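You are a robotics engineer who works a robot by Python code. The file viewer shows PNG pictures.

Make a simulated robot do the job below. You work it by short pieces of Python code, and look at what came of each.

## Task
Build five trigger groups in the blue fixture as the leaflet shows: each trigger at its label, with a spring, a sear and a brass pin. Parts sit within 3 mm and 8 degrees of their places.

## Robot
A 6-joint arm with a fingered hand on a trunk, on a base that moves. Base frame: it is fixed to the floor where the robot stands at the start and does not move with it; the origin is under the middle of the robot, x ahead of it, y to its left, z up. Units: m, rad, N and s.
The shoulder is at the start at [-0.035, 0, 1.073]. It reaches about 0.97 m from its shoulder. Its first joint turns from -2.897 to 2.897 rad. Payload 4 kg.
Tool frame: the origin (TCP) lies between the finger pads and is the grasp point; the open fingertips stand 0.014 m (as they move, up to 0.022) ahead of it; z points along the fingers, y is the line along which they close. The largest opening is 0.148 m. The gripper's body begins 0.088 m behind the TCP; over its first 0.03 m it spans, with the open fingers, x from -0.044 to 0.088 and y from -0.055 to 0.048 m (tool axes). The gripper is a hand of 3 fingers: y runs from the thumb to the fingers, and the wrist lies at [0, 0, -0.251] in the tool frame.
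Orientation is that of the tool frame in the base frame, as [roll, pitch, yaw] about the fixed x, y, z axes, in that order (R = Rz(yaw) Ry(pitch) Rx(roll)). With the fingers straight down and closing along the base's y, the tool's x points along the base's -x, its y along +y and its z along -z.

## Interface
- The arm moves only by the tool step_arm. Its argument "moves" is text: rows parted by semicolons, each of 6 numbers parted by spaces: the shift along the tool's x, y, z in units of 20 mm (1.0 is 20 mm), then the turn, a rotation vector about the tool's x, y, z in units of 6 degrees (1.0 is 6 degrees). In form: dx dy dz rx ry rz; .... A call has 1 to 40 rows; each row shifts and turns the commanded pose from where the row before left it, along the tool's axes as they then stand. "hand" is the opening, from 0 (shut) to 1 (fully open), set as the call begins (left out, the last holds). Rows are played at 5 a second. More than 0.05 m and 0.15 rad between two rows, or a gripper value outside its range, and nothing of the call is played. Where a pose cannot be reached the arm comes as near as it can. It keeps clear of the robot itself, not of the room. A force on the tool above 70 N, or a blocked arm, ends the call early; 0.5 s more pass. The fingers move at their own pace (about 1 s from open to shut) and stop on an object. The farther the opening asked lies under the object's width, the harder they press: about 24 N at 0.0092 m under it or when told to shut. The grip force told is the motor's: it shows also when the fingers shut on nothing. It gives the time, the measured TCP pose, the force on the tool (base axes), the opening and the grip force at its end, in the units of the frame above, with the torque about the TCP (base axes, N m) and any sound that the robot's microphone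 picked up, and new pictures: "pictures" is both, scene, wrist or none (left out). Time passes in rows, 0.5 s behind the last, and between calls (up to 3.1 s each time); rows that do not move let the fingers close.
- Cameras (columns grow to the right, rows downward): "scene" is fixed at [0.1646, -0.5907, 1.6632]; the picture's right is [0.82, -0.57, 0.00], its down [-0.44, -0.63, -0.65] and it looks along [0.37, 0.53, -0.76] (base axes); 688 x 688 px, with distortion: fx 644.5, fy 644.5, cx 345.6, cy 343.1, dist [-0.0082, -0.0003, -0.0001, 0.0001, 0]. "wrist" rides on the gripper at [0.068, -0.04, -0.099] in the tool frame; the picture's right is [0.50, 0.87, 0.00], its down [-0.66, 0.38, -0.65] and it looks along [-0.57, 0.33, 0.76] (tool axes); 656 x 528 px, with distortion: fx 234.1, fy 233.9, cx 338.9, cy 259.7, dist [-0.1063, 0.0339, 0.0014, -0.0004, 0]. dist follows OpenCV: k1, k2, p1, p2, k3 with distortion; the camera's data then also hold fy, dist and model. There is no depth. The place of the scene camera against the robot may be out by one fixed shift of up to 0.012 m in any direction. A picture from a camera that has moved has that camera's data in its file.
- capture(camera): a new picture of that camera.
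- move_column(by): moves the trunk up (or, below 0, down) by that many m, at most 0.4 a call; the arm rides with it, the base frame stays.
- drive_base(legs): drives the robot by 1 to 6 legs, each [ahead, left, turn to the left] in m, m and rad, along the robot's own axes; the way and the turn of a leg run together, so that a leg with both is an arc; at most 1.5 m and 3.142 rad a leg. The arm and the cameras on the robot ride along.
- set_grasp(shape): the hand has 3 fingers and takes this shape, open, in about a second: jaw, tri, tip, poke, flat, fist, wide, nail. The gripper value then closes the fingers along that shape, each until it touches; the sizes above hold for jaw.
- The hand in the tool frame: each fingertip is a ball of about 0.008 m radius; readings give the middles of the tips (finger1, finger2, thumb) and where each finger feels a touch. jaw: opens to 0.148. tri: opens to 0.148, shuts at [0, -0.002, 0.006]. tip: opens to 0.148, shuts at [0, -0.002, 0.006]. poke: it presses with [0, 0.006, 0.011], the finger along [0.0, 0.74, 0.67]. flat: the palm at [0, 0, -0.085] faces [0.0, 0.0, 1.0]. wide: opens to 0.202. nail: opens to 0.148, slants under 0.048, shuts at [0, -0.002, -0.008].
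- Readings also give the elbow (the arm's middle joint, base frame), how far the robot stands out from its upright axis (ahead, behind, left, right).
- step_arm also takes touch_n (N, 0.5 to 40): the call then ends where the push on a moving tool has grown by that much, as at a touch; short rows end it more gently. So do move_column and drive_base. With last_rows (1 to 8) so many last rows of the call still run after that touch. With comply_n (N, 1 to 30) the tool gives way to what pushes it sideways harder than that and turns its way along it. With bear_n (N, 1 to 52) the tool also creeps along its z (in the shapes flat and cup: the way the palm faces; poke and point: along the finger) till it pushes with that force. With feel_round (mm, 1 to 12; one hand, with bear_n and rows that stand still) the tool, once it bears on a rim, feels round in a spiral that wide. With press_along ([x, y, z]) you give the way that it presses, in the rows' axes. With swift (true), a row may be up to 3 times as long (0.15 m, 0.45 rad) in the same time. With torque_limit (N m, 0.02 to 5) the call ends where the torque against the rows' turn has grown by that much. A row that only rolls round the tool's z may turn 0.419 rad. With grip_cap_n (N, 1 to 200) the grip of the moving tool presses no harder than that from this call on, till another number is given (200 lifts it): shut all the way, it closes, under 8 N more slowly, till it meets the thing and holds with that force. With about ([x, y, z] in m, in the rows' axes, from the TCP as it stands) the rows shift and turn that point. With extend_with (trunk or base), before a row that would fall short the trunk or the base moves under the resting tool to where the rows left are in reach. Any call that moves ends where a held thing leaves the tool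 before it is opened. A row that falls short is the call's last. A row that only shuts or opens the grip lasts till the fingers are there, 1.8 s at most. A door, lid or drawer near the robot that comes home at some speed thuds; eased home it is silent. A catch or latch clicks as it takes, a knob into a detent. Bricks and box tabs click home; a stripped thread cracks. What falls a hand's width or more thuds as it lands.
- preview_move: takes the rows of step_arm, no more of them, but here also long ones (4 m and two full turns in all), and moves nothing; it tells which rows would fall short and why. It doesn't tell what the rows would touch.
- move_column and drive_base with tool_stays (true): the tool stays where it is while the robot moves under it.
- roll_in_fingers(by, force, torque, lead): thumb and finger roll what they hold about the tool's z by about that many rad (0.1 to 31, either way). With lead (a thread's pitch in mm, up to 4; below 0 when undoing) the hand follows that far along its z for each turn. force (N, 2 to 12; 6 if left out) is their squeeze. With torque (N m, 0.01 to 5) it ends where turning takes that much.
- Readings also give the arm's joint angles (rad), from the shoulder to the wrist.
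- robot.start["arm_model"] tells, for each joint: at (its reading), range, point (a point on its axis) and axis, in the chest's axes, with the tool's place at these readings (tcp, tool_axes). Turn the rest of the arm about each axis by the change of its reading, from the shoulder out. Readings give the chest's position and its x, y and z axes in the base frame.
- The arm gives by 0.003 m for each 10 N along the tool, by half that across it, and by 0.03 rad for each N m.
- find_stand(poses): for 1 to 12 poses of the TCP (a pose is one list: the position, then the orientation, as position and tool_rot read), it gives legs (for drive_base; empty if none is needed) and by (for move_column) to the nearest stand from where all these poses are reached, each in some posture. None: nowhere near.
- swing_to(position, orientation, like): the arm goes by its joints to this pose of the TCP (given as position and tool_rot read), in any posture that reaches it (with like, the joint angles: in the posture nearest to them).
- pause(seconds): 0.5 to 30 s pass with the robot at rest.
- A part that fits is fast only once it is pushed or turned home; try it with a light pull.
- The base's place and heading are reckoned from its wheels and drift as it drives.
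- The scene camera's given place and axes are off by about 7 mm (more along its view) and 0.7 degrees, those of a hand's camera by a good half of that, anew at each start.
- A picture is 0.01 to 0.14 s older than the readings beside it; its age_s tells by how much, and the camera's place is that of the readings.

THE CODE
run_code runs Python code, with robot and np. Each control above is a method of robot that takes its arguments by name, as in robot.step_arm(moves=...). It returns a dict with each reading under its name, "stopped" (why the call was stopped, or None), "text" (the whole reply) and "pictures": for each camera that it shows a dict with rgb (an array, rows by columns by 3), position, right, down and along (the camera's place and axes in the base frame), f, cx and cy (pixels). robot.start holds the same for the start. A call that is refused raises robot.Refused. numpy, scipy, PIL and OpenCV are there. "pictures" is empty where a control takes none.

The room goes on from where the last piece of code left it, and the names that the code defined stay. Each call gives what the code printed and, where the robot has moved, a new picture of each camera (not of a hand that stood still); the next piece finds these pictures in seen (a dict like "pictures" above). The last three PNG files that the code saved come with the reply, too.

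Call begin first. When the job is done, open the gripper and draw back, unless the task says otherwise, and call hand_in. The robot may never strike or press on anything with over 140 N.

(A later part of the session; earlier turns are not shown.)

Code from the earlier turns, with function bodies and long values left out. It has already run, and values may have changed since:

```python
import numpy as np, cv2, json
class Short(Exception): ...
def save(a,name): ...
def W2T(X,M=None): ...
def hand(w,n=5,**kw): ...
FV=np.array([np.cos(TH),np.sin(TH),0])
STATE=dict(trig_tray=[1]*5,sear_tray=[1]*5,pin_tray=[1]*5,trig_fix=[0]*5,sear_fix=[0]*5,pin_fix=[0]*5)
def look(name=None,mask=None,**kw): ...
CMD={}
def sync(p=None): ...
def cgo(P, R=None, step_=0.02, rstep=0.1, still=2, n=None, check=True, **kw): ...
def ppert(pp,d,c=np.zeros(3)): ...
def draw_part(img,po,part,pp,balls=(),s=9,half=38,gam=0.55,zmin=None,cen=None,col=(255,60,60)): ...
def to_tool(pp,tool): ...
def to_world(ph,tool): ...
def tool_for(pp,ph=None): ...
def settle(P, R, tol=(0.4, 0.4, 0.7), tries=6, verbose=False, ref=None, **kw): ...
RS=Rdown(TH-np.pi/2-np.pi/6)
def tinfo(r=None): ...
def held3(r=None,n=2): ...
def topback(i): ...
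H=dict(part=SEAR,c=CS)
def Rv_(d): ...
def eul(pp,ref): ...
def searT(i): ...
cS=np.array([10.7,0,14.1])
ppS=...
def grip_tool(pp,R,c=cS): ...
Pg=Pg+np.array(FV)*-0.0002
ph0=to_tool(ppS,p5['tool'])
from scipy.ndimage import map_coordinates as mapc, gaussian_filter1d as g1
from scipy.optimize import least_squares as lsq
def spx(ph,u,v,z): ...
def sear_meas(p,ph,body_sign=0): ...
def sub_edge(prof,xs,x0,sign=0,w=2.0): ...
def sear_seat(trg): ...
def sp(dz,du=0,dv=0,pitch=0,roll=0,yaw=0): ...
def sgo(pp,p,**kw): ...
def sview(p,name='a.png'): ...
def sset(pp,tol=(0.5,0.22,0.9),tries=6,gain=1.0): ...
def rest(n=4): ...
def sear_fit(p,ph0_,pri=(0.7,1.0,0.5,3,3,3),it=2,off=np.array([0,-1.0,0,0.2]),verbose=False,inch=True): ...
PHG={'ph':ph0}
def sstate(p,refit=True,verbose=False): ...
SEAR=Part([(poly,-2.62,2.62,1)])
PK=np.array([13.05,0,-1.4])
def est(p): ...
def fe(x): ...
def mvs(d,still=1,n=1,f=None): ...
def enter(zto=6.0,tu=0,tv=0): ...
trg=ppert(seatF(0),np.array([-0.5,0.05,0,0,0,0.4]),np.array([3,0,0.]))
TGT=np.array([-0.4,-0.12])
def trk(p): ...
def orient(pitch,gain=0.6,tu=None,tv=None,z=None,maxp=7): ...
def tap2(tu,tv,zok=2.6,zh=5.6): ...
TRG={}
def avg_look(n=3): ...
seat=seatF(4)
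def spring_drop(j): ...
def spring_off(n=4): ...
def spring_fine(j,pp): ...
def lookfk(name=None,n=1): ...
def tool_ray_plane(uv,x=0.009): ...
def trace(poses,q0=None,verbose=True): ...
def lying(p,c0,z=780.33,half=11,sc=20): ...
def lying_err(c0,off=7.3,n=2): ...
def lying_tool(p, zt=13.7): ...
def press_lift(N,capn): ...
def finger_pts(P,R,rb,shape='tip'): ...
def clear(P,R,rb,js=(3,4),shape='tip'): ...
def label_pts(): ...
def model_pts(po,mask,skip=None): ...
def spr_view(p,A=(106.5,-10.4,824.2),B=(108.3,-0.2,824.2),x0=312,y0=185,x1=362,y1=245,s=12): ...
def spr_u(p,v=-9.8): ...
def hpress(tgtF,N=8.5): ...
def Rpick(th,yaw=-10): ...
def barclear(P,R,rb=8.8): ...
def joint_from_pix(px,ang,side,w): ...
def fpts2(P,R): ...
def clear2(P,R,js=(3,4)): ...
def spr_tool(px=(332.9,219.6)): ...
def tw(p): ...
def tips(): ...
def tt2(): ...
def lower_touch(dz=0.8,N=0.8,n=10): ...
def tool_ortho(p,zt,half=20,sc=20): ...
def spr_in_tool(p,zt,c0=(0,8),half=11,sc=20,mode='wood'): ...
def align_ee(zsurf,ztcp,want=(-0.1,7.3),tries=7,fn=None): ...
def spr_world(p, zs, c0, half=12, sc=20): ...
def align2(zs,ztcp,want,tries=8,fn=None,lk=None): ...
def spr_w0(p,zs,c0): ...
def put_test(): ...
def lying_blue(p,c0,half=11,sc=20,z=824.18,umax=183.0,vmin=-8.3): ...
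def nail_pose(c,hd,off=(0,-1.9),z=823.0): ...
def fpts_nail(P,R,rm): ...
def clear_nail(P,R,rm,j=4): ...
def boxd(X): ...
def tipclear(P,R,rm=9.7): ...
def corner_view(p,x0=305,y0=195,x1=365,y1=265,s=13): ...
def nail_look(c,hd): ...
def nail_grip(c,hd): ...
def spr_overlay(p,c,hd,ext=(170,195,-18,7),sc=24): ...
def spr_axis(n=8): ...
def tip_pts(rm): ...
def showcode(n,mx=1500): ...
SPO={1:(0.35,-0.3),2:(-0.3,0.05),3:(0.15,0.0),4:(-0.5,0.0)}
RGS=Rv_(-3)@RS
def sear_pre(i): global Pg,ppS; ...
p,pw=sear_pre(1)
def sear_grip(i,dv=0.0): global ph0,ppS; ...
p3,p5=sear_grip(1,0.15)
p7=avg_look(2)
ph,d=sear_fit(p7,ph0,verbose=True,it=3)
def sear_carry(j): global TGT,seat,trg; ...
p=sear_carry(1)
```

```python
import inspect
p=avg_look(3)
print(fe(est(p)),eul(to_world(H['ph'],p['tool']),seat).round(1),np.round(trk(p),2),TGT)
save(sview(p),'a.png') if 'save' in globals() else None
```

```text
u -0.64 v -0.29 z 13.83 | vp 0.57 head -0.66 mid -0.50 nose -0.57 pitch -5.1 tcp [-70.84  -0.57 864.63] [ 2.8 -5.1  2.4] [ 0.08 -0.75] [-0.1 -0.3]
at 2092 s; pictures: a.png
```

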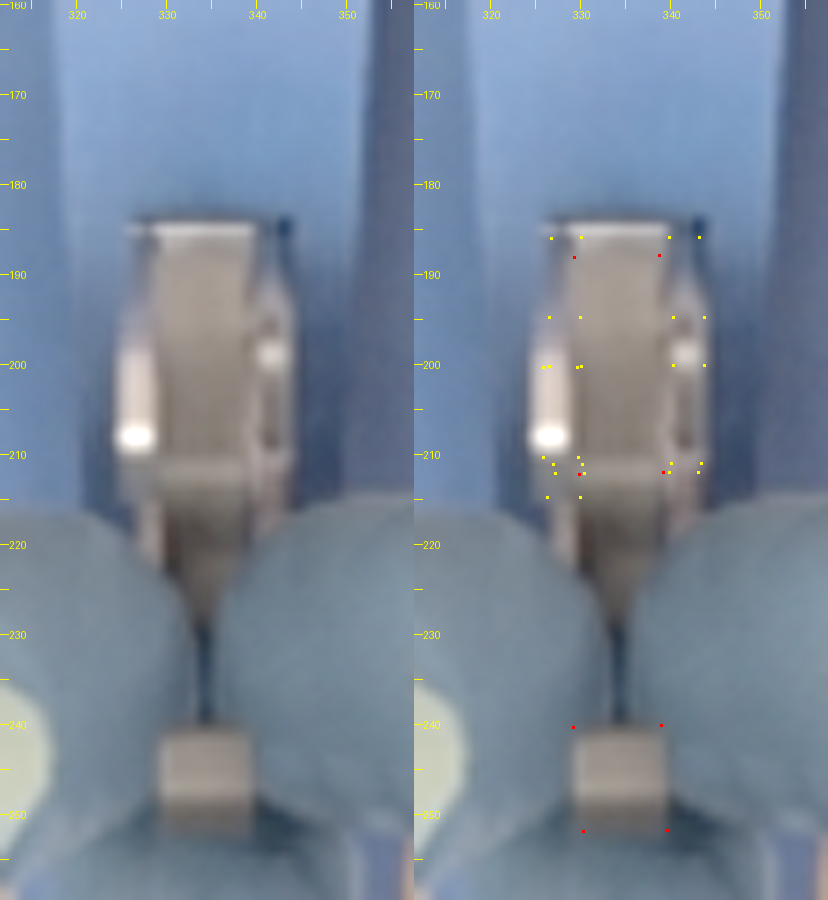

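```python
print(SEAR, cS, PK)
print('first grip',eul(to_world(PHG['ph'],p['tool']),seat).round(1))
S,Rw=sear_meas(p,H['ph']); print(S.round(2)); print(Rw.round(2))
```

```text
<Part object at 0x7fc4bb010cb0> [10.7  0.  14.1] [13.05  0.   -1.4 ]
first grip [ 0.8 -5.5  0.8]
[[-12.6   -2.62  -2.3  327.97  16.27]
 [-12.6    2.62  -2.3  339.7   13.4 ]
 [-10.    -2.62  -0.5  328.29  10.86]
 [-10.     2.62  -0.5  340.22   9.71]
 [ -7.4   -2.62   1.3  328.58  29.65]
 [ -7.4    2.62   1.3  340.7    7.06]
 [ -4.8   -2.62   3.1  328.48  39.73]
 [ -4.8    2.62   3.1  340.6   13.72]
 [ -2.    -2.62   4.4  327.52   8.08]
 [ -2.     2.62   4.4  339.53   4.81]
 [  6.3   -2.62  20.9  328.84  20.44]
 [  6.3    2.62  20.9  339.6   21.2 ]
 [ 10.3   -2.62  20.9  329.18  17.81]
 [ 10.3    2.62  20.9  339.88  17.33]]
[[-14.2    0.    -3.4  185.51  19.44]
 [ -3.3    0.     4.15 213.3   10.25]
 [  4.2    0.    19.8  239.94  14.  ]
 [ 13.1    0.    19.3  252.21  11.91]]
at 2092 s; pictures: none, as the robot has not moved
```

```python
ok=mvs((0,0.3,20),still=0,n=4,f=2.0); print(ok)
ok=mvs((-22,0,0),still=2,n=2,f=2.0); print(ok)
p=avg_look(4)
for base in (PHG['ph'],H['ph']):
    ph,d=sear_fit(p,base,verbose=True,it=3,inch=False); print(d.round(2),eul(to_world(ph,p['tool']),seat).round(1))
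ph,d=sear_fit(p,PHG['ph'],verbose=False,it=3,inch=False)
H['ph']=ph
save(sview(p),'a.png'); print(tinfo())
```

```text
True
True
res [-0.04  2.55  0.72  0.05 -0.51 -0.23 -0.34 -0.23  1.03 -0.07  0.02  0.04  0.03 -0.03] [ 0.87 -0.45  0.13  0.16] [1.86 0.65]
[-0.58  1.27 -0.23  1.86 -3.34  1.58] [ 2.2 -9.   2.5]
res [-0.    2.93  0.36 -0.   -0.48 -0.33 -0.3  -0.31  0.75  0.06 -0.01  0.01  0.06  0.  ] [ 0.74 -0.52  0.13  0.15] [2.02 0.64]
[-0.26  0.3  -0.16  0.75 -3.71  0.15] [ 2.7 -9.   3.2]
t 2094.9 r [9.8 8.  9.8] w 3.9 gf 4.2 touch [[4.2, 1.0, 6.2], [-3.5, 1.6, 6.5], [1.2, -3.4, 5.6]]
at 2095 s; pictures: scene, wrist, a.png
```

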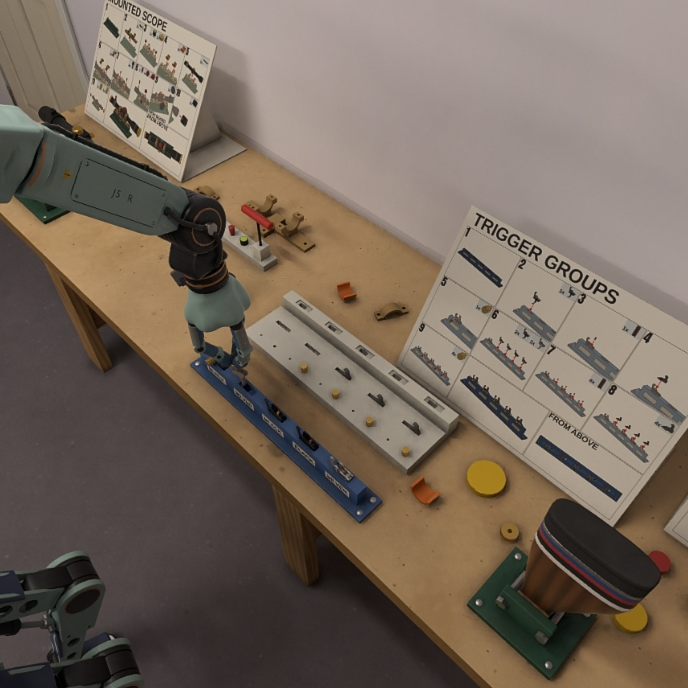

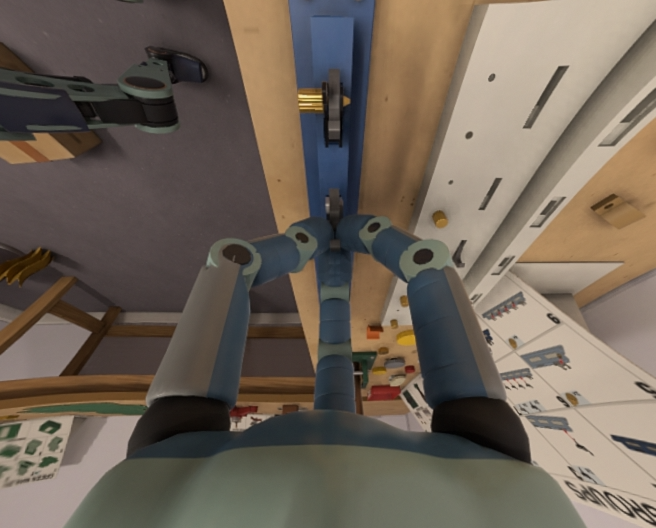

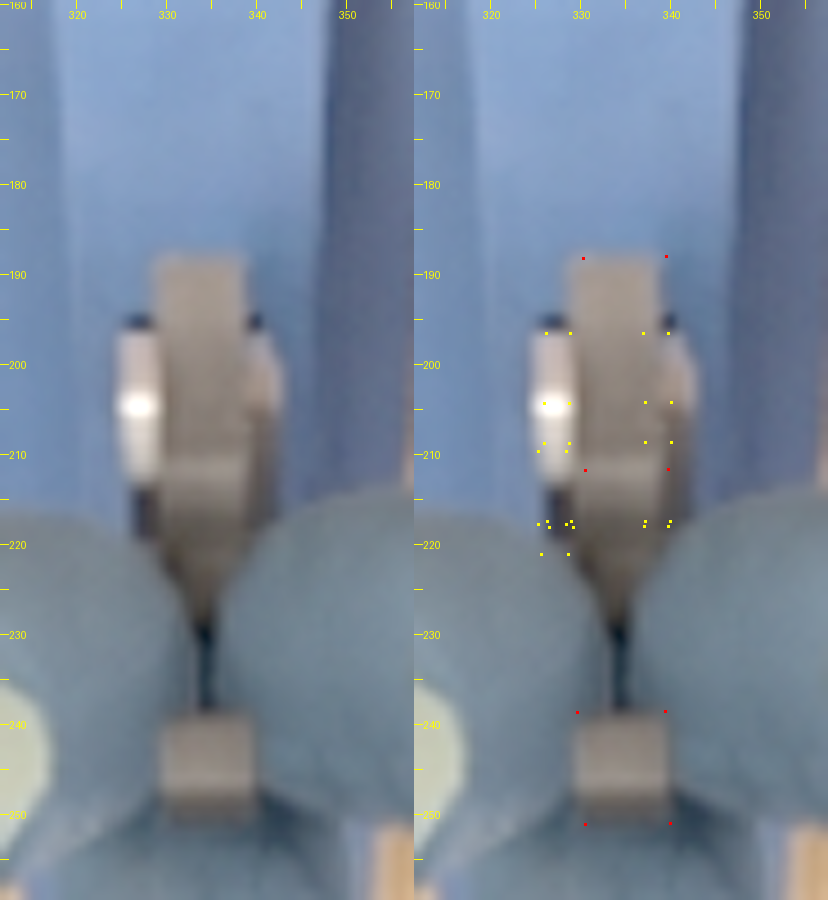

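```python
ok=mvs((-16,0,0),still=2,n=2,f=2.0); print(ok)
p=avg_look(4)
for base in (H['ph'],PHG['ph']):
    ph,d=sear_fit(p,base,verbose=True,it=3,inch=False); print(d.round(2),eul(to_world(ph,p['tool']),seat).round(1))
H['ph']=ph
S,Rw=sear_meas(p,H['ph']); print(S.round(2)); print(Rw.round(2))
save(sview(p),'a.png'); print(tinfo())
```

```text
True
res [-0.34  0.11 -0.11 -0.05 -0.05  0.12  0.19  0.1   1.32 -0.51  0.01  0.01 -0.04 -0.06] [ 0.48 -0.26  0.13 -0.18] [0.56 0.57]
[ 0.01 -0.23  0.12 -3.23  0.03 -0.36] [ 1.9 -9.  -0.7]
res [-0.4   0.14 -0.09 -0.04 -0.05  0.11  0.16  0.07  1.26 -0.58  0.09  0.04 -0.13 -0.09] [ 0.4  -0.29  0.28 -0.13] [0.55 0.55]
[-0.57  0.96 -0.1  -1.88 -2.85  0.47] [ 1.2 -8.5 -1.2]
[[-12.6   -2.62  -2.3  328.34  30.09]
 [-12.6    2.62  -2.3  338.21  29.17]
 [-10.    -2.62  -0.5  328.22  30.94]
 [-10.     2.62  -0.5  338.57  32.39]
 [ -7.4   -2.62   1.3  328.38  30.33]
 [ -7.4    2.62   1.3  338.61  31.2 ]
 [ -4.8   -2.62   3.1  328.36  29.11]
 [ -4.8    2.62   3.1  338.83  30.92]
 [ -2.    -2.62   4.4  327.47  31.63]
 [ -2.     2.62   4.4  339.63  18.74]
 [  6.3   -2.62  20.9  329.43  18.91]
 [  6.3    2.62  20.9  340.37  19.99]
 [ 10.3   -2.62  20.9  329.93  16.11]
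 [ 10.3    2.62  20.9  340.58  17.81]]
[[-14.2    0.    -3.4  187.53   2.88]
 [ -3.3    0.     4.15 213.09   8.17]
 [  4.2    0.    19.8  238.57  12.79]
 [ 13.1    0.    19.3  251.12  10.41]]
t 2096.2 r [9.8 8.  9.8] w 3.9 gf 3.9 touch [[3.9, -0.4, 6.0], [-1.6, 0.7, 5.7], [0.7, -3.8, 6.4]]
at 2096 s; pictures: scene, wrist, a.png
```

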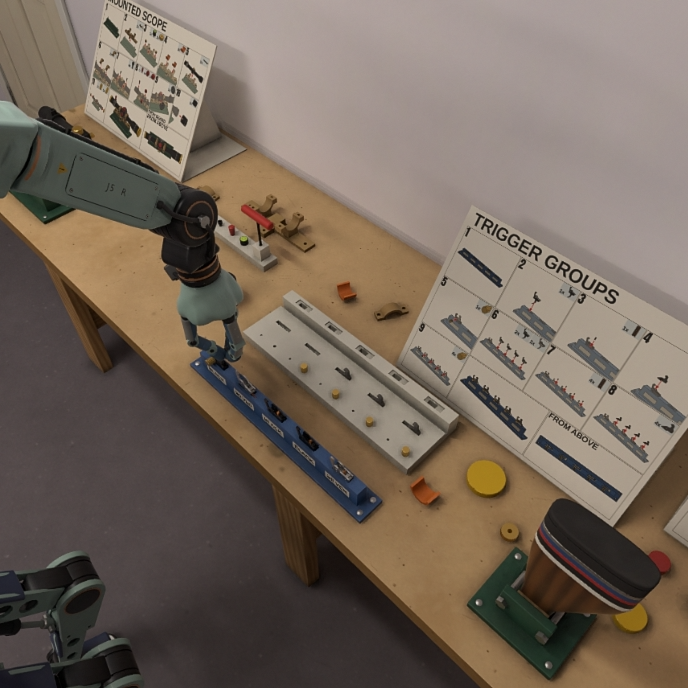

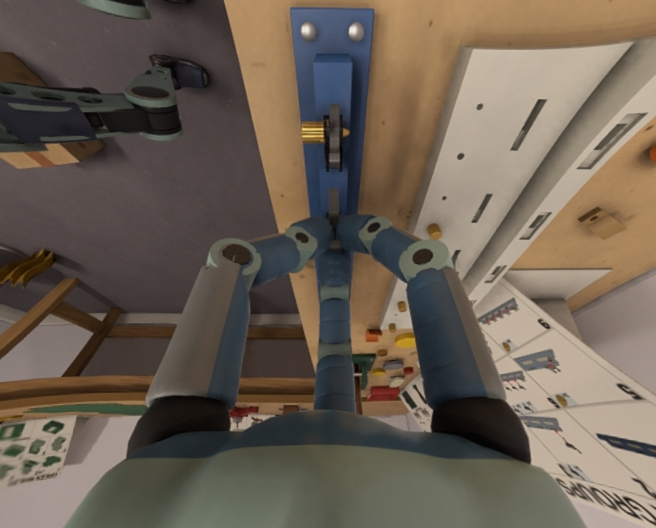

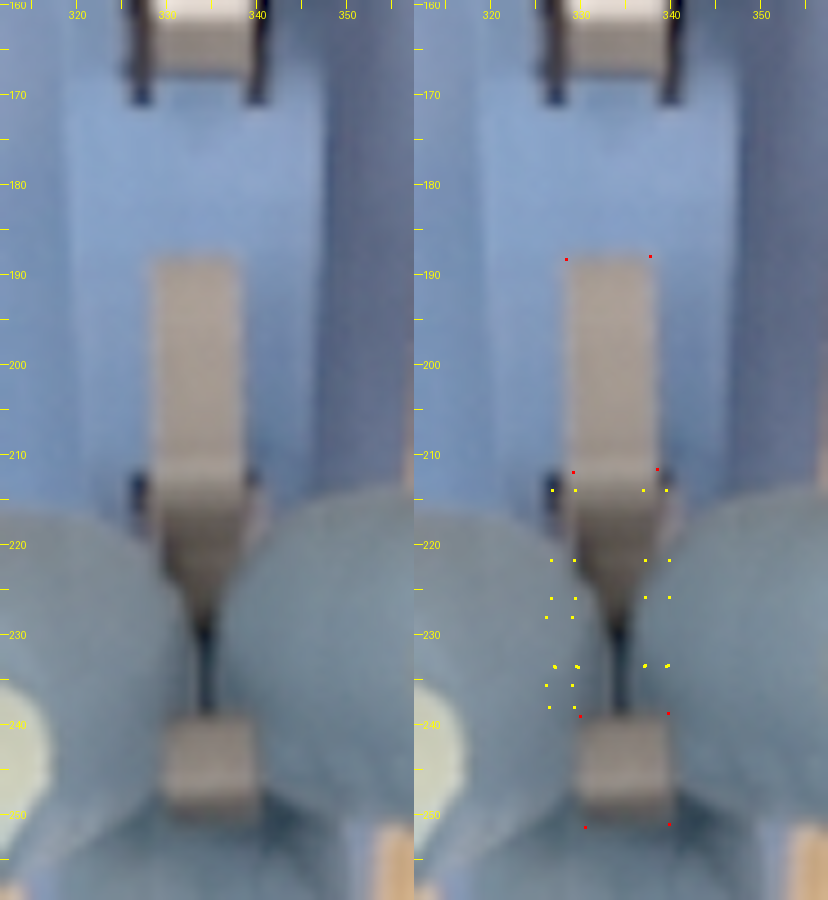

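```python
PHG['ph']=H['ph']
SILV={'on':True}
def sear_fit(p,ph0_,pri=(0.7,1.0,0.5,3,3,3),it=2,off=np.array([0,-1.0,0,0.2]),verbose=False,inch=True):
    ph=ph0_; pri=np.array(pri,float)
    for k in range(it):
        S,Rw=sear_meas(p,ph)
        wt=np.clip(S[:,4]/8,0,1); wr=np.clip(Rw[:,4]/4,0,1)
        if inch: wt[[4,6,8]]=0; wt[9]*=0.3
        if inch and SILV['on']: wt[:10]=0; wr[0]=0
        sg=np.sign(S[:,1]); hd=(S[:,2]>15)
        def res(d):
            q=ppert(ph0_,d[:6],cS)
            a=np.array([spx(q,*s[:3])[0]-s[3] for s in S])+sg*np.where(hd,d[7],d[6]); b=np.array([spx(q,*s[:3])[1]-s[3] for s in Rw])-off
            return np.r_[a/0.25*wt,b/0.4*wr,d[:6]/pri,(d[6:]-0.5)/0.5]
        s=lsq(res,np.r_[np.zeros(6),0.5,0.5],loss='soft_l1'); ph=ppert(ph0_,s.x[:6],cS)
    if verbose: print('res',(s.fun[:14]*0.25).round(2),(s.fun[14:18]*0.4).round(2),s.x[6:].round(2))
    return ph,s.x[:6]
p=look(); sstate(p)
sgo(sp(30,0,0.6,pitch=-6),p,still=1)
p=look(); sstate(p)
try: sgo(sp(15,0,0.5,pitch=-6),p,step_=0.004,still=1,touch_n=1.5)
except Short: print('short'); sync()
p,e=sset(sp(13,-0.2,0.1,pitch=-6),gain=0.7,tol=(0.6,0.3,1.0)); print(e.round(2),tinfo())
p=avg_look(3); print(fe(est(p)),eul(to_world(H['ph'],p['tool']),seat).round(1),np.round(trk(p),2))
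save(sview(p),'a.png')
```

```text
pocket [-39.12   0.74  35.58] hole [-39.16   0.21  33.43] v nose -0.42 head 1.02 ypr [ 2.5 -9.4 -1.6] Fz -0.4
  pocket [ 1.57 -0.46 31.09] hole [ 1.52  0.09 30.13] v nose 0.66 head -0.36 ypr [-2.4 -4.2  0.4] Fz 1.0
  pocket [ 0.42  1.55 16.15] hole [ 0.35  1.29 14.41] v nose 1.00 head 1.56 ypr [ 1.2 -7.6 -0.4] Fz -0.6
  pocket [-0.78  0.4  14.38] hole [-0.86  0.42 12.79] v nose 0.43 head 0.45 ypr [-0.1 -6.9 -0.1] Fz 0.5
  pocket [ 0.27 -0.28 14.29] hole [ 0.2  -0.18 12.61] v nose -0.09 head -0.23 ypr [-0.4 -7.3  0. ] Fz 0.4
[-0.49  0.29  0.38] t 2099.7 r [9.9 8.6 8.8] w 3.3 gf 3.9 touch [[4.0, 1.0, 6.1], [-3.2, 1.9, 6.3], [0.8, -4.3, 6.0]]
u 0.24 v -0.24 z 14.30 | vp -0.32 head -0.29 mid -0.15 nose -0.08 pitch -7.2 tcp [-70.79  -0.82 864.98] [-0.5 -7.2  0.1] [-2.35 -0.35]
at 2100 s; pictures: scene, wrist, a.png
```

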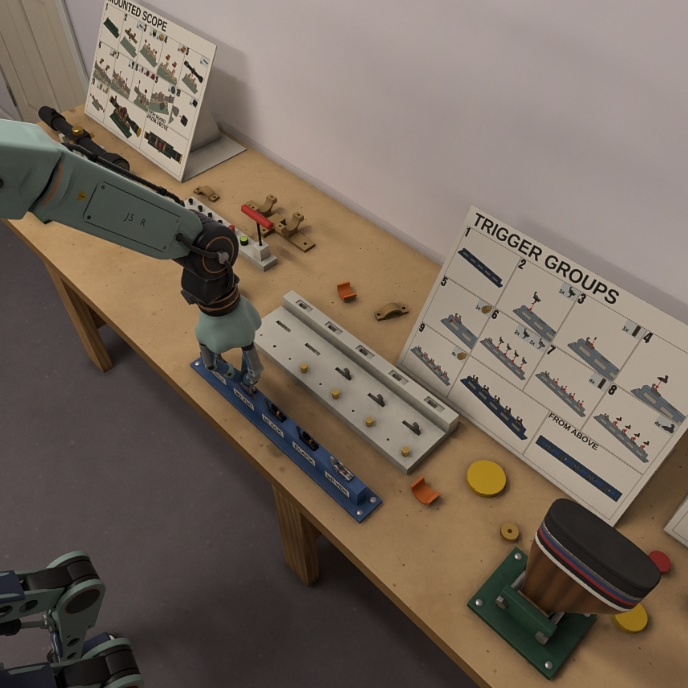

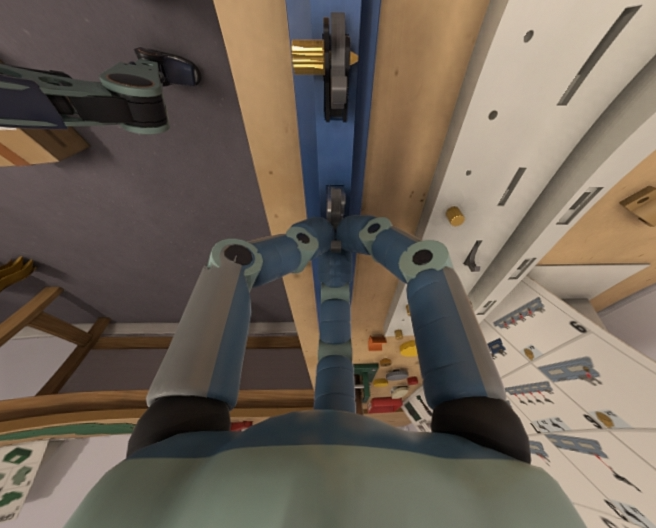

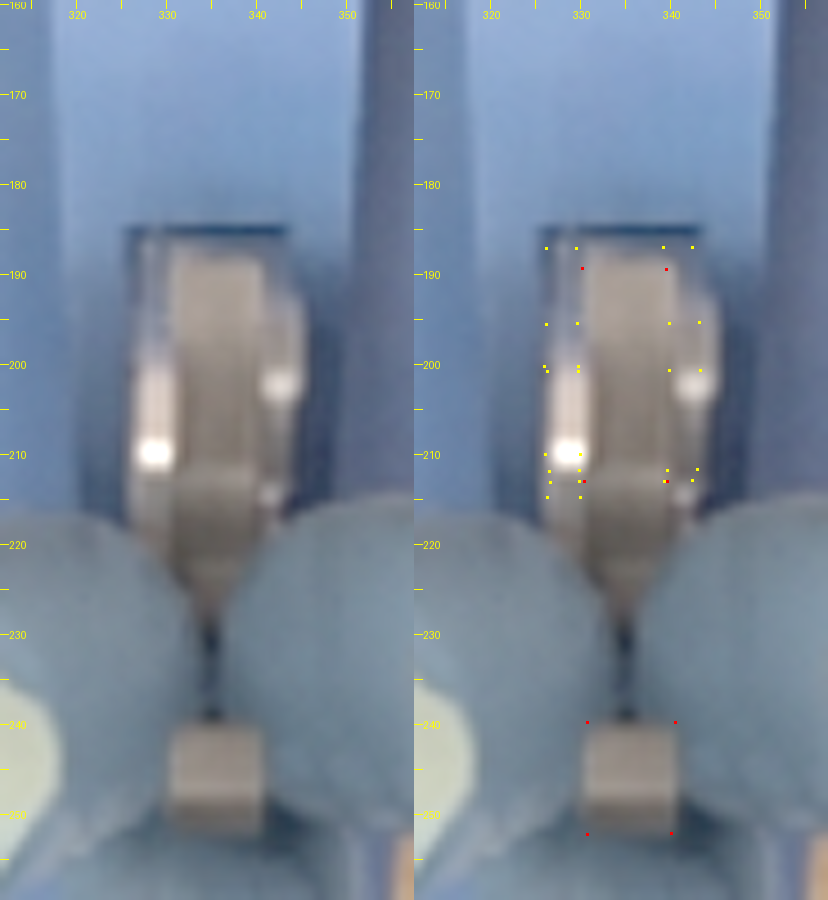

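```python
ok=enter(6.3,TGT[0],0.2); print(ok,tinfo())
p=avg_look(3); print(fe(est(p)),eul(to_world(H['ph'],p['tool']),seat).round(1),np.round(trk(p),2),rest(2))
save(sview(p),'a.png')
```

```text
enter True u 0.24 v 0.42 z 12.13 | vp 0.67 head 0.49 mid 0.18 nose -0.01 pitch -6.0 tcp [-70.61   0.25 862.89]
enter True u 0.12 v 0.22 z 10.83 | vp 0.52 head 0.30 mid -0.06 nose -0.28 pitch -5.5 tcp [-70.52   0.05 861.61]
enter True u -0.33 v -0.10 z 8.83 | vp 0.10 head -0.06 mid -0.28 nose -0.42 pitch -5.7 tcp [-71.04  -0.32 859.57]
enter True u -0.61 v -0.08 z 6.59 | vp 0.15 head -0.05 mid -0.25 nose -0.39 pitch -5.1 tcp [-71.08  -0.27 857.37]
True t 2103.7 r [9.9 8.6 8.8] w 3.7 gf 4.0 touch [[3.1, 1.4, 5.5], [-3.0, 1.1, 5.6], [1.3, -3.5, 5.7]]
u -0.57 v -0.08 z 6.60 | vp 0.24 head -0.01 mid -0.37 nose -0.59 pitch -5.2 tcp [-71.08  -0.28 857.38] [ 1.9 -5.2  0.1] [-2.32  0.21] [-0.36 -0.07 -0.11]
at 2104 s; pictures: scene, wrist, a.png
```

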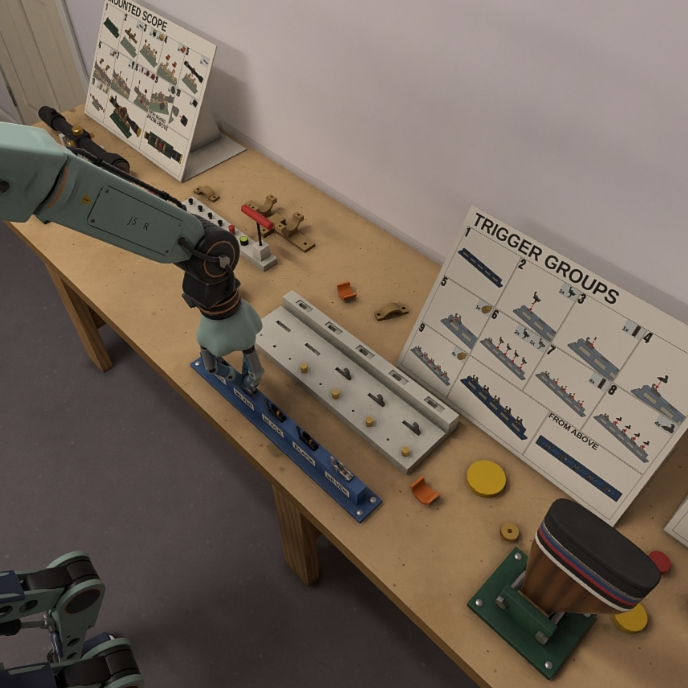

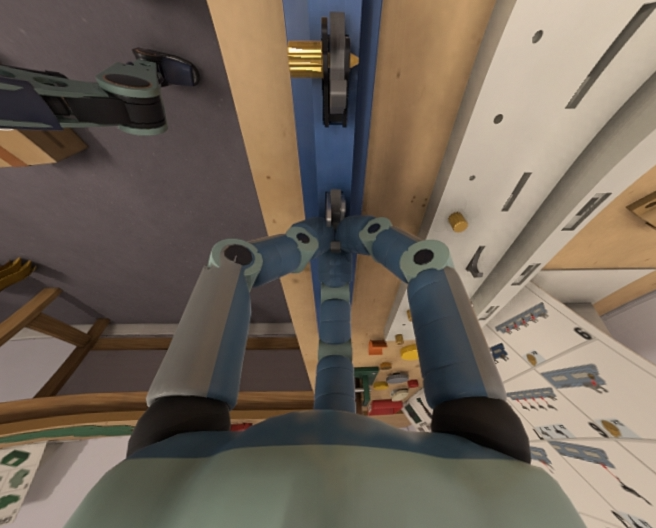

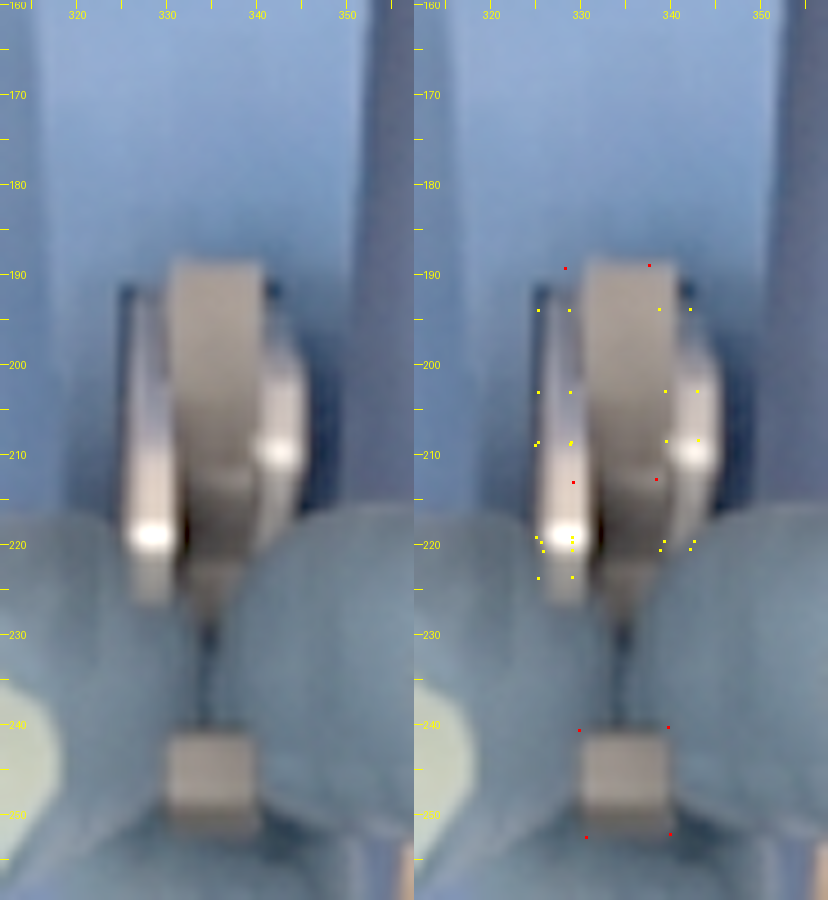

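```python
im=p['rgb'].astype(float); lum=im.mean(2); red=(im[...,0]-im[...,2])/(lum+20)*100
np.set_printoptions(linewidth=220)
print(np.arange(322,348))
for y0,y1 in [(190,193),(194,198),(199,203),(204,208),(214,218),(242,247)]:
    print(y0,'L',lum[y0:y1+1,322:348].mean(0).round().astype(int)); print(y0,'R',red[y0:y1+1,322:348].mean(0).round().astype(int))
```

```text
[322 323 324 325 326 327 328 329 330 331 332 333 334 335 336 337 338 339 340 341 342 343 344 345 346 347]
190 L [56 56 55 41 38 45 45 46 53 66 66 65 65 66 66 67 67 68 64 36 28 35 39 40 41 42]
190 R [-47 -47 -44 -46 -42 -35 -33 -29 -15   0   8  11  13  13  12  12  11   9   2 -17 -41 -48 -47 -49 -49 -48]
194 L [52 52 50 30 34 52 47 45 49 64 65 65 64 63 63 64 65 67 62 46 41 42 36 31 31 33]
194 R [-45 -43 -38 -40 -27 -18 -17 -12  -1   9  13  15  15  14  15  15  15  12   5  -9 -24 -31 -38 -44 -47 -46]
199 L [46 46 43 27 42 63 55 51 49 58 59 58 58 57 57 57 57 58 59 65 68 69 67 46 24 21]
199 R [-43 -42 -37 -34 -17 -12 -14 -12  -3   7  12  14  15  14  14  14  14  13   9   4   1   0  -4 -13 -31 -44]
204 L [39 40 37 28 47 68 67 66 62 42 40 42 44 45 45 44 46 48 55 78 93 97 92 60 22 16]
204 R [-42 -39 -32 -23  -7  -4  -8  -9  -5   4  12  14  14  14  14  14  13  13  13  11  12  13  10   4 -15 -37]
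214 L [ 30  29  24  33  64  98 116 116 107  46  14  18  21  23  26  29  30  31  33  50  55  54  37  22  22  26]
214 R [-32 -30 -24  -5  10  15  17  18  16  19  18   7   6   7   7   8   7   7   7   6   5   2  -3 -15 -24 -27]
242 L [50 49 48 47 46 46 44 43 47 59 59 59 58 57 55 53 52 51 42 43 44 45 45 45 44 43]
242 R [-29 -28 -28 -28 -28 -28 -26 -18  -6   5  10  11  11  11  11  11  10   4  -7 -21 -29 -32 -31 -31 -30 -31]
at 2104 s; pictures: none, as the robot has not moved
```

```python
_sear_meas0=sear_meas
def sear_meas(p,ph,body_sign=0):
    S,Rw=_sear_meas0(p,ph)
    if SILV['on']:
        im=p['rgb'][150:290,300:370].astype(float); lum=im.mean(2); red=(im[...,0]-im[...,2])/(lum+20)*100
        xs=np.arange(20,50,0.2)
        for k,(u,z) in enumerate([(-13.0,-2.6),(-11.2,-1.3)]):
            c=spx(ph,u,0,z); pr=np.mean([mapc(red,[np.full_like(xs,y),xs],order=3) for y in c[1]-150+np.arange(-1,1.1)],0)
            box=np.convolve(pr,np.ones(45)/45,'same'); m=np.abs(xs+300-c[0])<3.5; xc=xs[np.argmax(np.where(m,box,-1e9))]
            for j,v in enumerate((-2.62,2.62)):
                x,g=sub_edge(pr,xs,xc+np.sign(v)*5.1,sign=-np.sign(v),w=1.5); S[2*k+j]=(u,v,z,x+300,g)
        c=spx(ph,-14.2,0,-3.4); ys=np.arange(20,120,0.2); xm=S[:2,3].mean()-300
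        pr=np.mean([mapc(red,[ys,np.full_like(ys,x)],order=3) for x in xm+np.arange(-2,2.1)],0); y,g=sub_edge(pr,ys,c[1]-150,sign=1,w=3.0); Rw[0,3:]=(y+150,g)
    return S,Rw
def sear_fit(p,ph0_,pri=(0.7,1.0,0.5,3,3,3),it=2,off=np.array([0,-1.0,0,0.2]),verbose=False,inch=True):
    ph=ph0_; pri=np.array(pri,float)
    for k in range(it):
        S,Rw=sear_meas(p,ph)
        wt=np.clip(S[:,4]/8,0,1); wr=np.clip(Rw[:,4]/4,0,1)
        if inch: wt[[4,6,8]]=0; wt[9]*=0.3
        if inch and SILV['on']: wt[4:10]=0; wr[0]*=0.6
        sg=np.sign(S[:,1]); hd=(S[:,2]>15)
        def res(d):
            q=ppert(ph0_,d[:6],cS)
            a=np.array([spx(q,*s[:3])[0]-s[3] for s in S])+sg*np.where(hd,d[7],d[6]); b=np.array([spx(q,*s[:3])[1]-s[3] for s in Rw])-off
            return np.r_[a/0.25*wt,b/0.4*wr,d[:6]/pri,(d[6:]-0.5)/0.5]
        s=lsq(res,np.r_[np.zeros(6),0.5,0.5],loss='soft_l1'); ph=ppert(ph0_,s.x[:6],cS)
    if verbose: print('res',(s.fun[:14]*0.25).round(2),(s.fun[14:18]*0.4).round(2),s.x[6:].round(2))
    return ph,s.x[:6]
for k in range(3): print(fe(est(p)),eul(to_world(H['ph'],p['tool']),seat).round(1))
S,Rw=sear_meas(p,H['ph']); print(S[[0,1,2,3,10,11,12,13]].round(2)); print(Rw.round(2))
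save(sview(p),'a.png')
```

```text
u -0.58 v 0.56 z 6.64 | vp 1.25 head 0.00 mid 0.67 nose 0.88 pitch -5.2 tcp [-71.08  -0.28 857.38] [ 1.1 -5.2  2.9]
u -0.58 v 0.59 z 6.64 | vp 1.33 head 0.00 mid 0.68 nose 0.88 pitch -5.2 tcp [-71.08  -0.28 857.38] [ 1.3 -5.2  3.1]
u -0.58 v 0.59 z 6.64 | vp 1.35 head 0.00 mid 0.68 nose 0.88 pitch -5.2 tcp [-71.08  -0.28 857.38] [ 1.3 -5.2  3.1]
[[-13.    -2.62  -2.6  330.08  15.16]
 [-13.     2.62  -2.6  341.19  25.73]
 [-11.2   -2.62  -1.3  329.83  11.15]
 [-11.2    2.62  -1.3  340.99  16.2 ]
 [  6.3   -2.62  20.9  329.64  20.71]
 [  6.3    2.62  20.9  340.23  22.21]
 [ 10.3   -2.62  20.9  329.81  16.92]
 [ 10.3    2.62  20.9  340.57  16.91]]
[[-14.2    0.    -3.4  188.64  23.98]
 [ -3.3    0.     4.15 213.94   7.04]
 [  4.2    0.    19.8  240.51  14.91]
 [ 13.1    0.    19.3  252.4   11.44]]
at 2104 s; pictures: a.png
```

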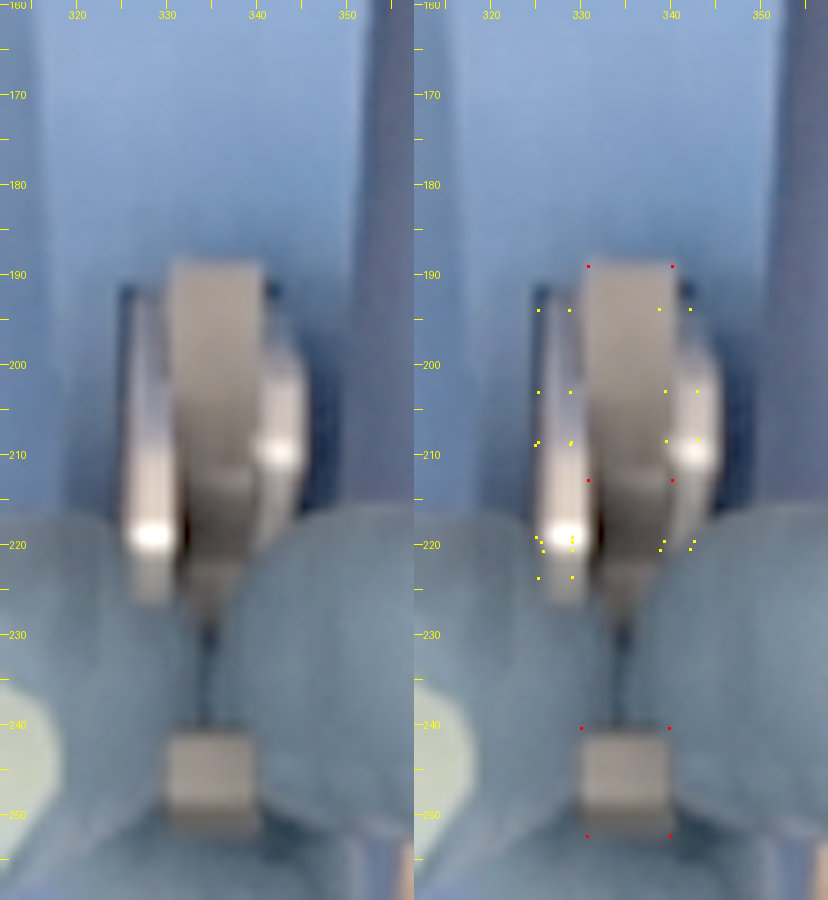

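```python
ok=mvs((0.2,-0.6,0),still=2,n=1,f=1.5)
p=avg_look(3); print(ok,fe(est(p)),eul(to_world(H['ph'],p['tool']),seat).round(1),np.round(trk(p),2),rest(2),tinfo())
save(sview(p),'a.png')
```

```text
True u -0.60 v 0.55 z 6.70 | vp 1.30 head -0.02 mid 0.62 nose 0.81 pitch -5.3 tcp [-71.09  -0.28 857.44] [ 1.4 -5.3  3. ] [-2.33  0.22] [-0.06 -0.38 -0.38] t 2105.9 r [9.9 8.6 8.8] w 3.7 gf 3.9 touch [[2.8, 1.5, 6.4], [-2.8, 0.9, 6.0], [1.5, -3.8, 5.5]]
at 2106 s; pictures: scene, wrist, a.png
```

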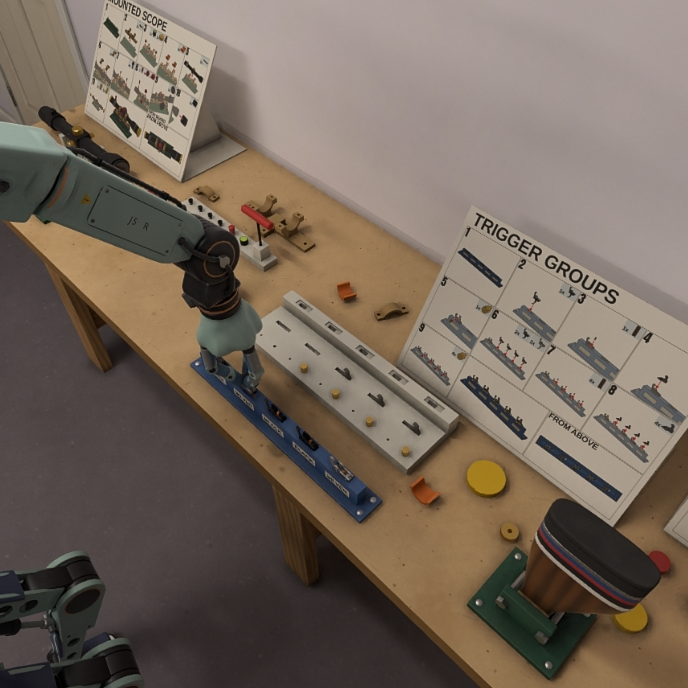

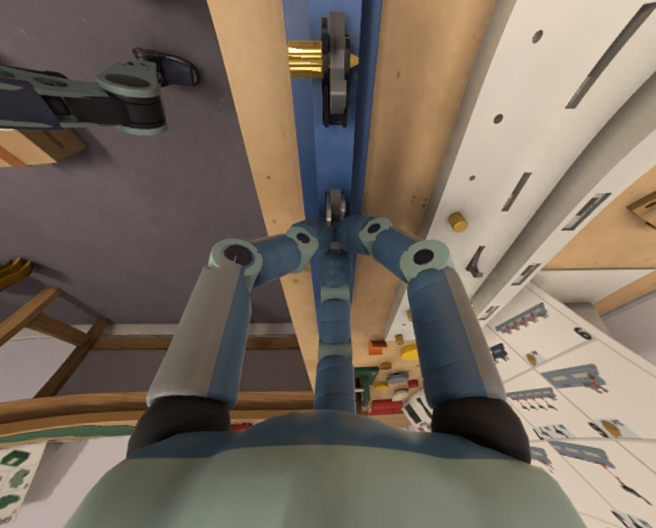

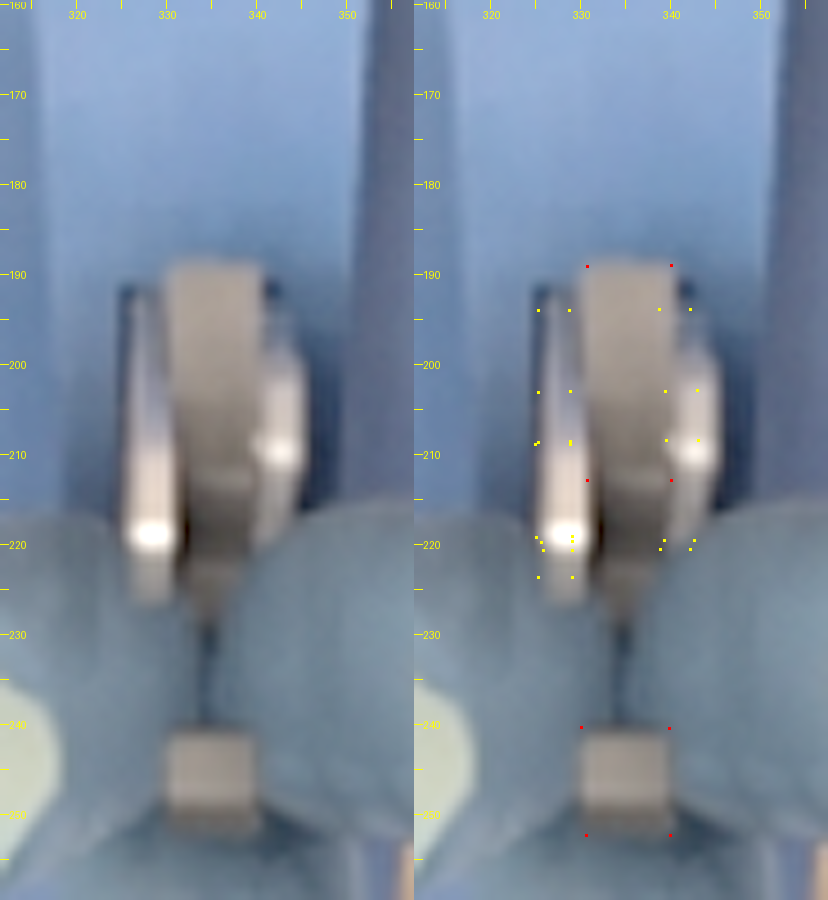

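```python
TRG[1]=(TRG[1][0],TRG[1][1]+np.array(FV)*0.5/1000); trg=TRG[1]; seat=sear_seat(trg)
for k in range(3):
    p,x=orient(14,gain=0.4,tu=0,tv=0,z=6.3)
print(rest(2),tinfo())
p=avg_look(3); print(fe(est(p)))
save(sview(p),'a.png')
```

```text
orient u 0.74 v 0.35 z 5.98 | vp 0.79 head 0.08 mid 0.33 nose 0.38 pitch 1.2 tcp [-67.02   0.38 857.19] [1.1 1.2 1.7] [ 0.96 -0.1 ]
orient u 0.35 v 0.64 z 6.09 | vp 0.97 head 0.37 mid 0.69 nose 0.79 pitch 8.5 tcp [-64.32   0.7  857.43] [0.5 8.5 1.5] [1.31 0.22]
orient u -0.14 v -0.51 z 6.36 | vp -0.85 head -0.26 mid -0.52 nose -0.58 pitch 12.7 tcp [-62.57  -0.25 857.55] [-0.7 12.7 -1.6] [ 1.72 -0.76]
[-0.01 -0.12 -0.13] t 2109.6 r [9.9 8.6 8.8] w 3.0 gf 4.1 touch [[4.3, 1.0, 6.1], [-3.2, 1.6, 5.6], [1.0, -4.6, 5.3]]
u 0.17 v -0.48 z 6.40 | vp -0.86 head -0.40 mid -0.30 nose -0.19 pitch 12.7 tcp [-62.29  -0.34 857.58]
at 2110 s; pictures: scene, wrist, a.png
```

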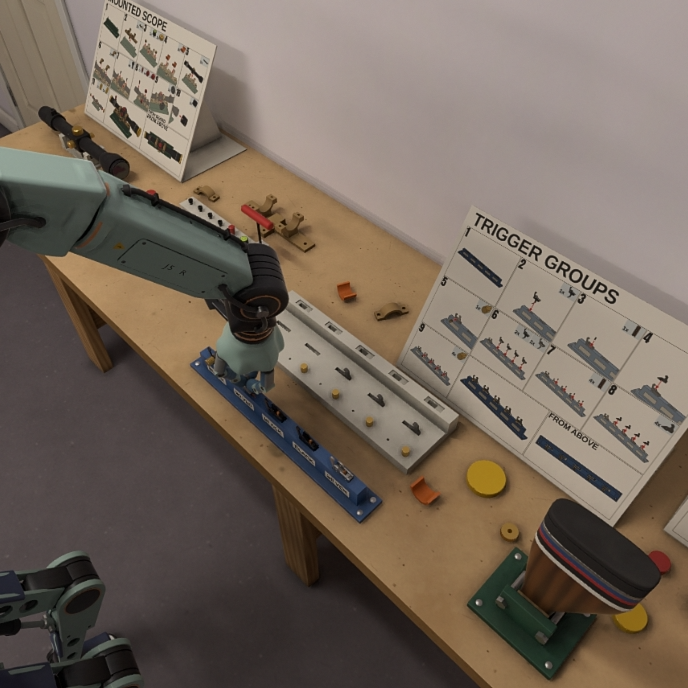

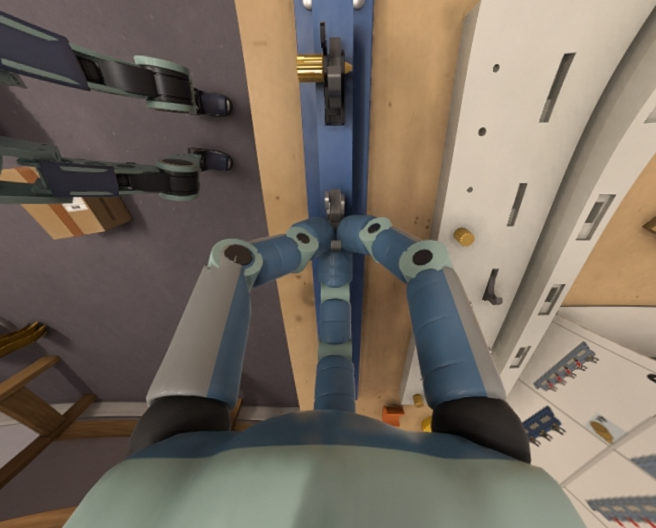

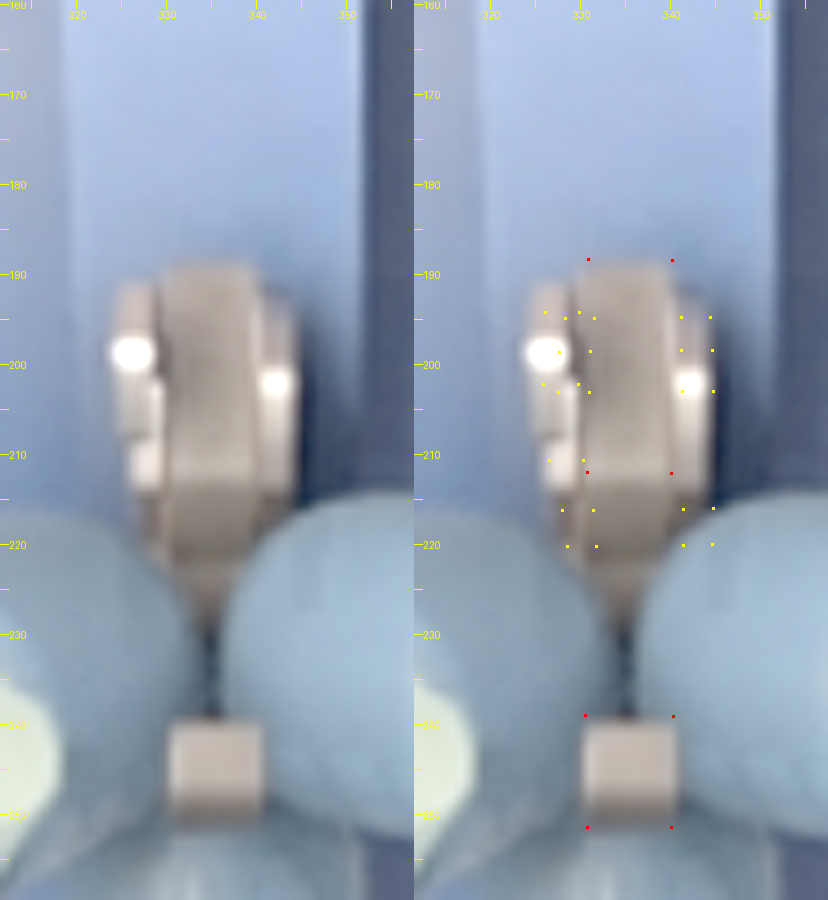

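```python
TRG[1]=(TRG[1][0],TRG[1][1]-np.array(FV)*0.5/1000); trg=TRG[1]; seat=sear_seat(trg)
ok,p=tap2(0.15,0.12); print(ok,tinfo(),eul(to_world(H['ph'],p['tool']),seat).round(1))
save(sview(p),'a.png')
```

```text
aim 0.15 0.12 hover u 0.19 v 0.16 -> HIT u 0.32 v 0.27 z 5.35 | vp 0.19 head 0.22 mid 0.37 nose 0.46 pitch 12.6 tcp [-62.15  -0.26 856.56] hookv -0.51
False t 2111.4 r [9.3 8.5 8.8] w 3.2 gf 4.0 touch [[3.2, 1.2, 6.2], [-2.9, 2.4, 6.1], [1.5, -4.4, 5.9]] [-0.6 12.6 -0.1]
at 2111 s; pictures: scene, wrist, a.png
```

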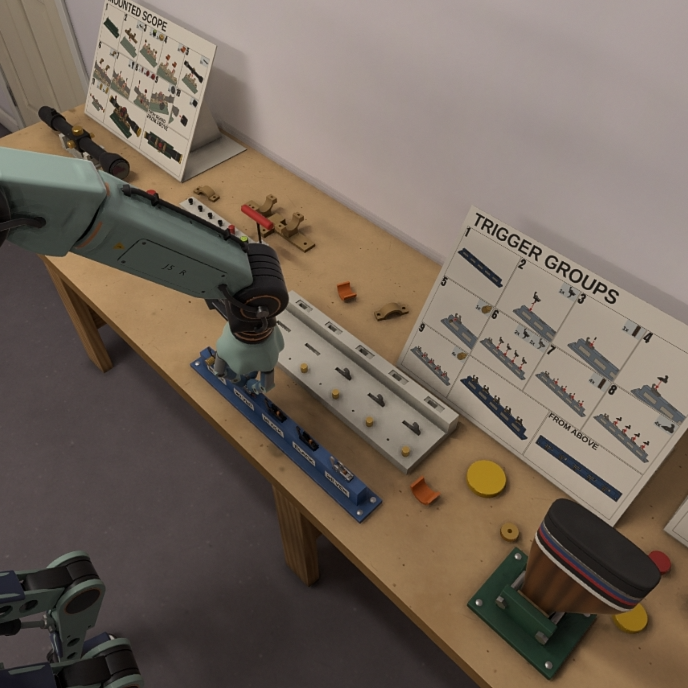

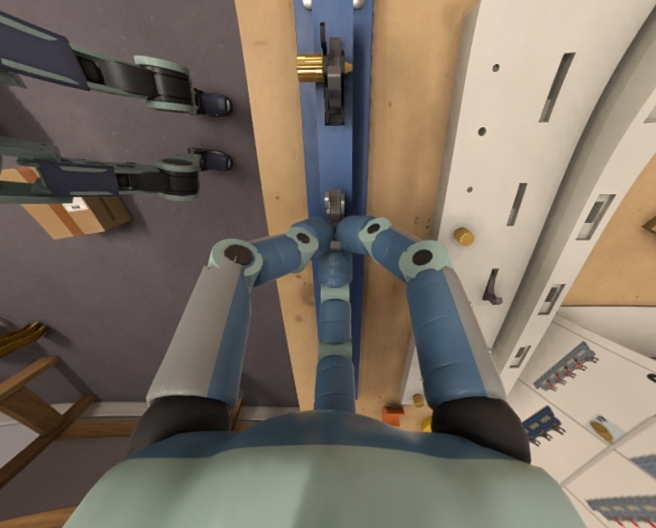

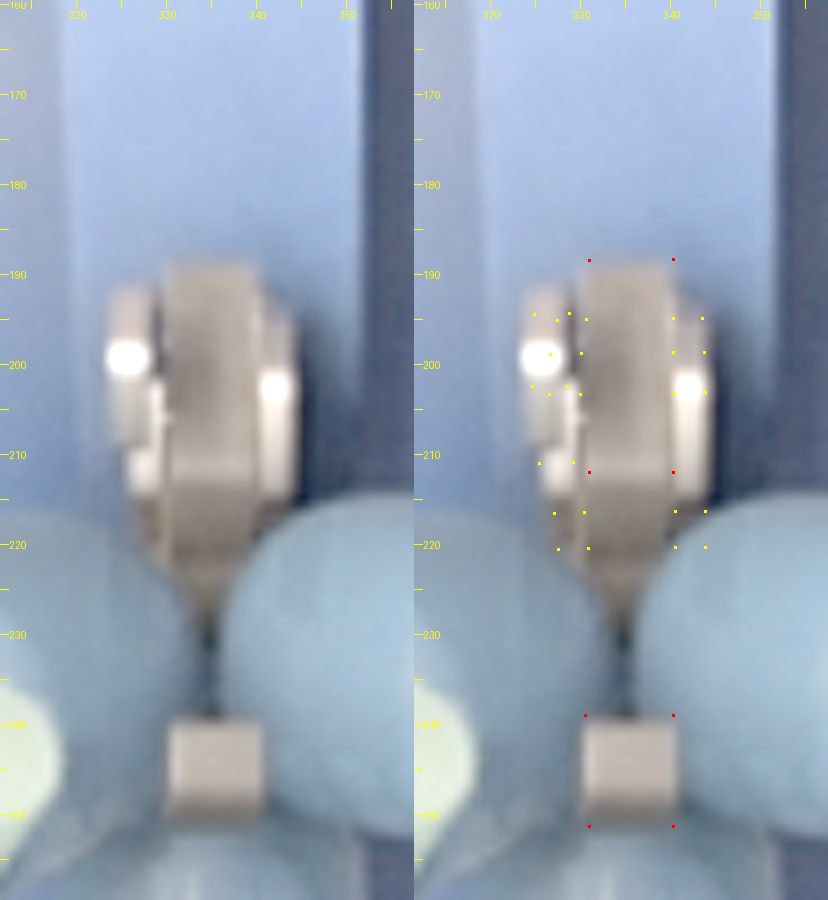

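```python
ok,p=tap2(0.15,-0.4,zh=6.2); print(ok,tinfo(),eul(to_world(H['ph'],p['tool']),seat).round(1))
save(sview(p),'a.png')
```

```text
aim 0.15 -0.40 hover u 0.20 v -0.64 -> HIT u 0.63 v 0.15 z 4.84 | vp -0.05 head 0.12 mid 0.31 nose 0.44 pitch 13.1 tcp [-62.04  -0.21 856.06] hookv -0.10
False t 2113.2 r [9.3 8.5 8.8] w 3.4 gf 3.5 touch [[2.7, 0.2, 6.2], [-3.2, 1.2, 6.2], [1.6, -3.9, 5.9]] [-1.1 13.1 -0.5]
at 2113 s; pictures: scene, wrist, a.png
```

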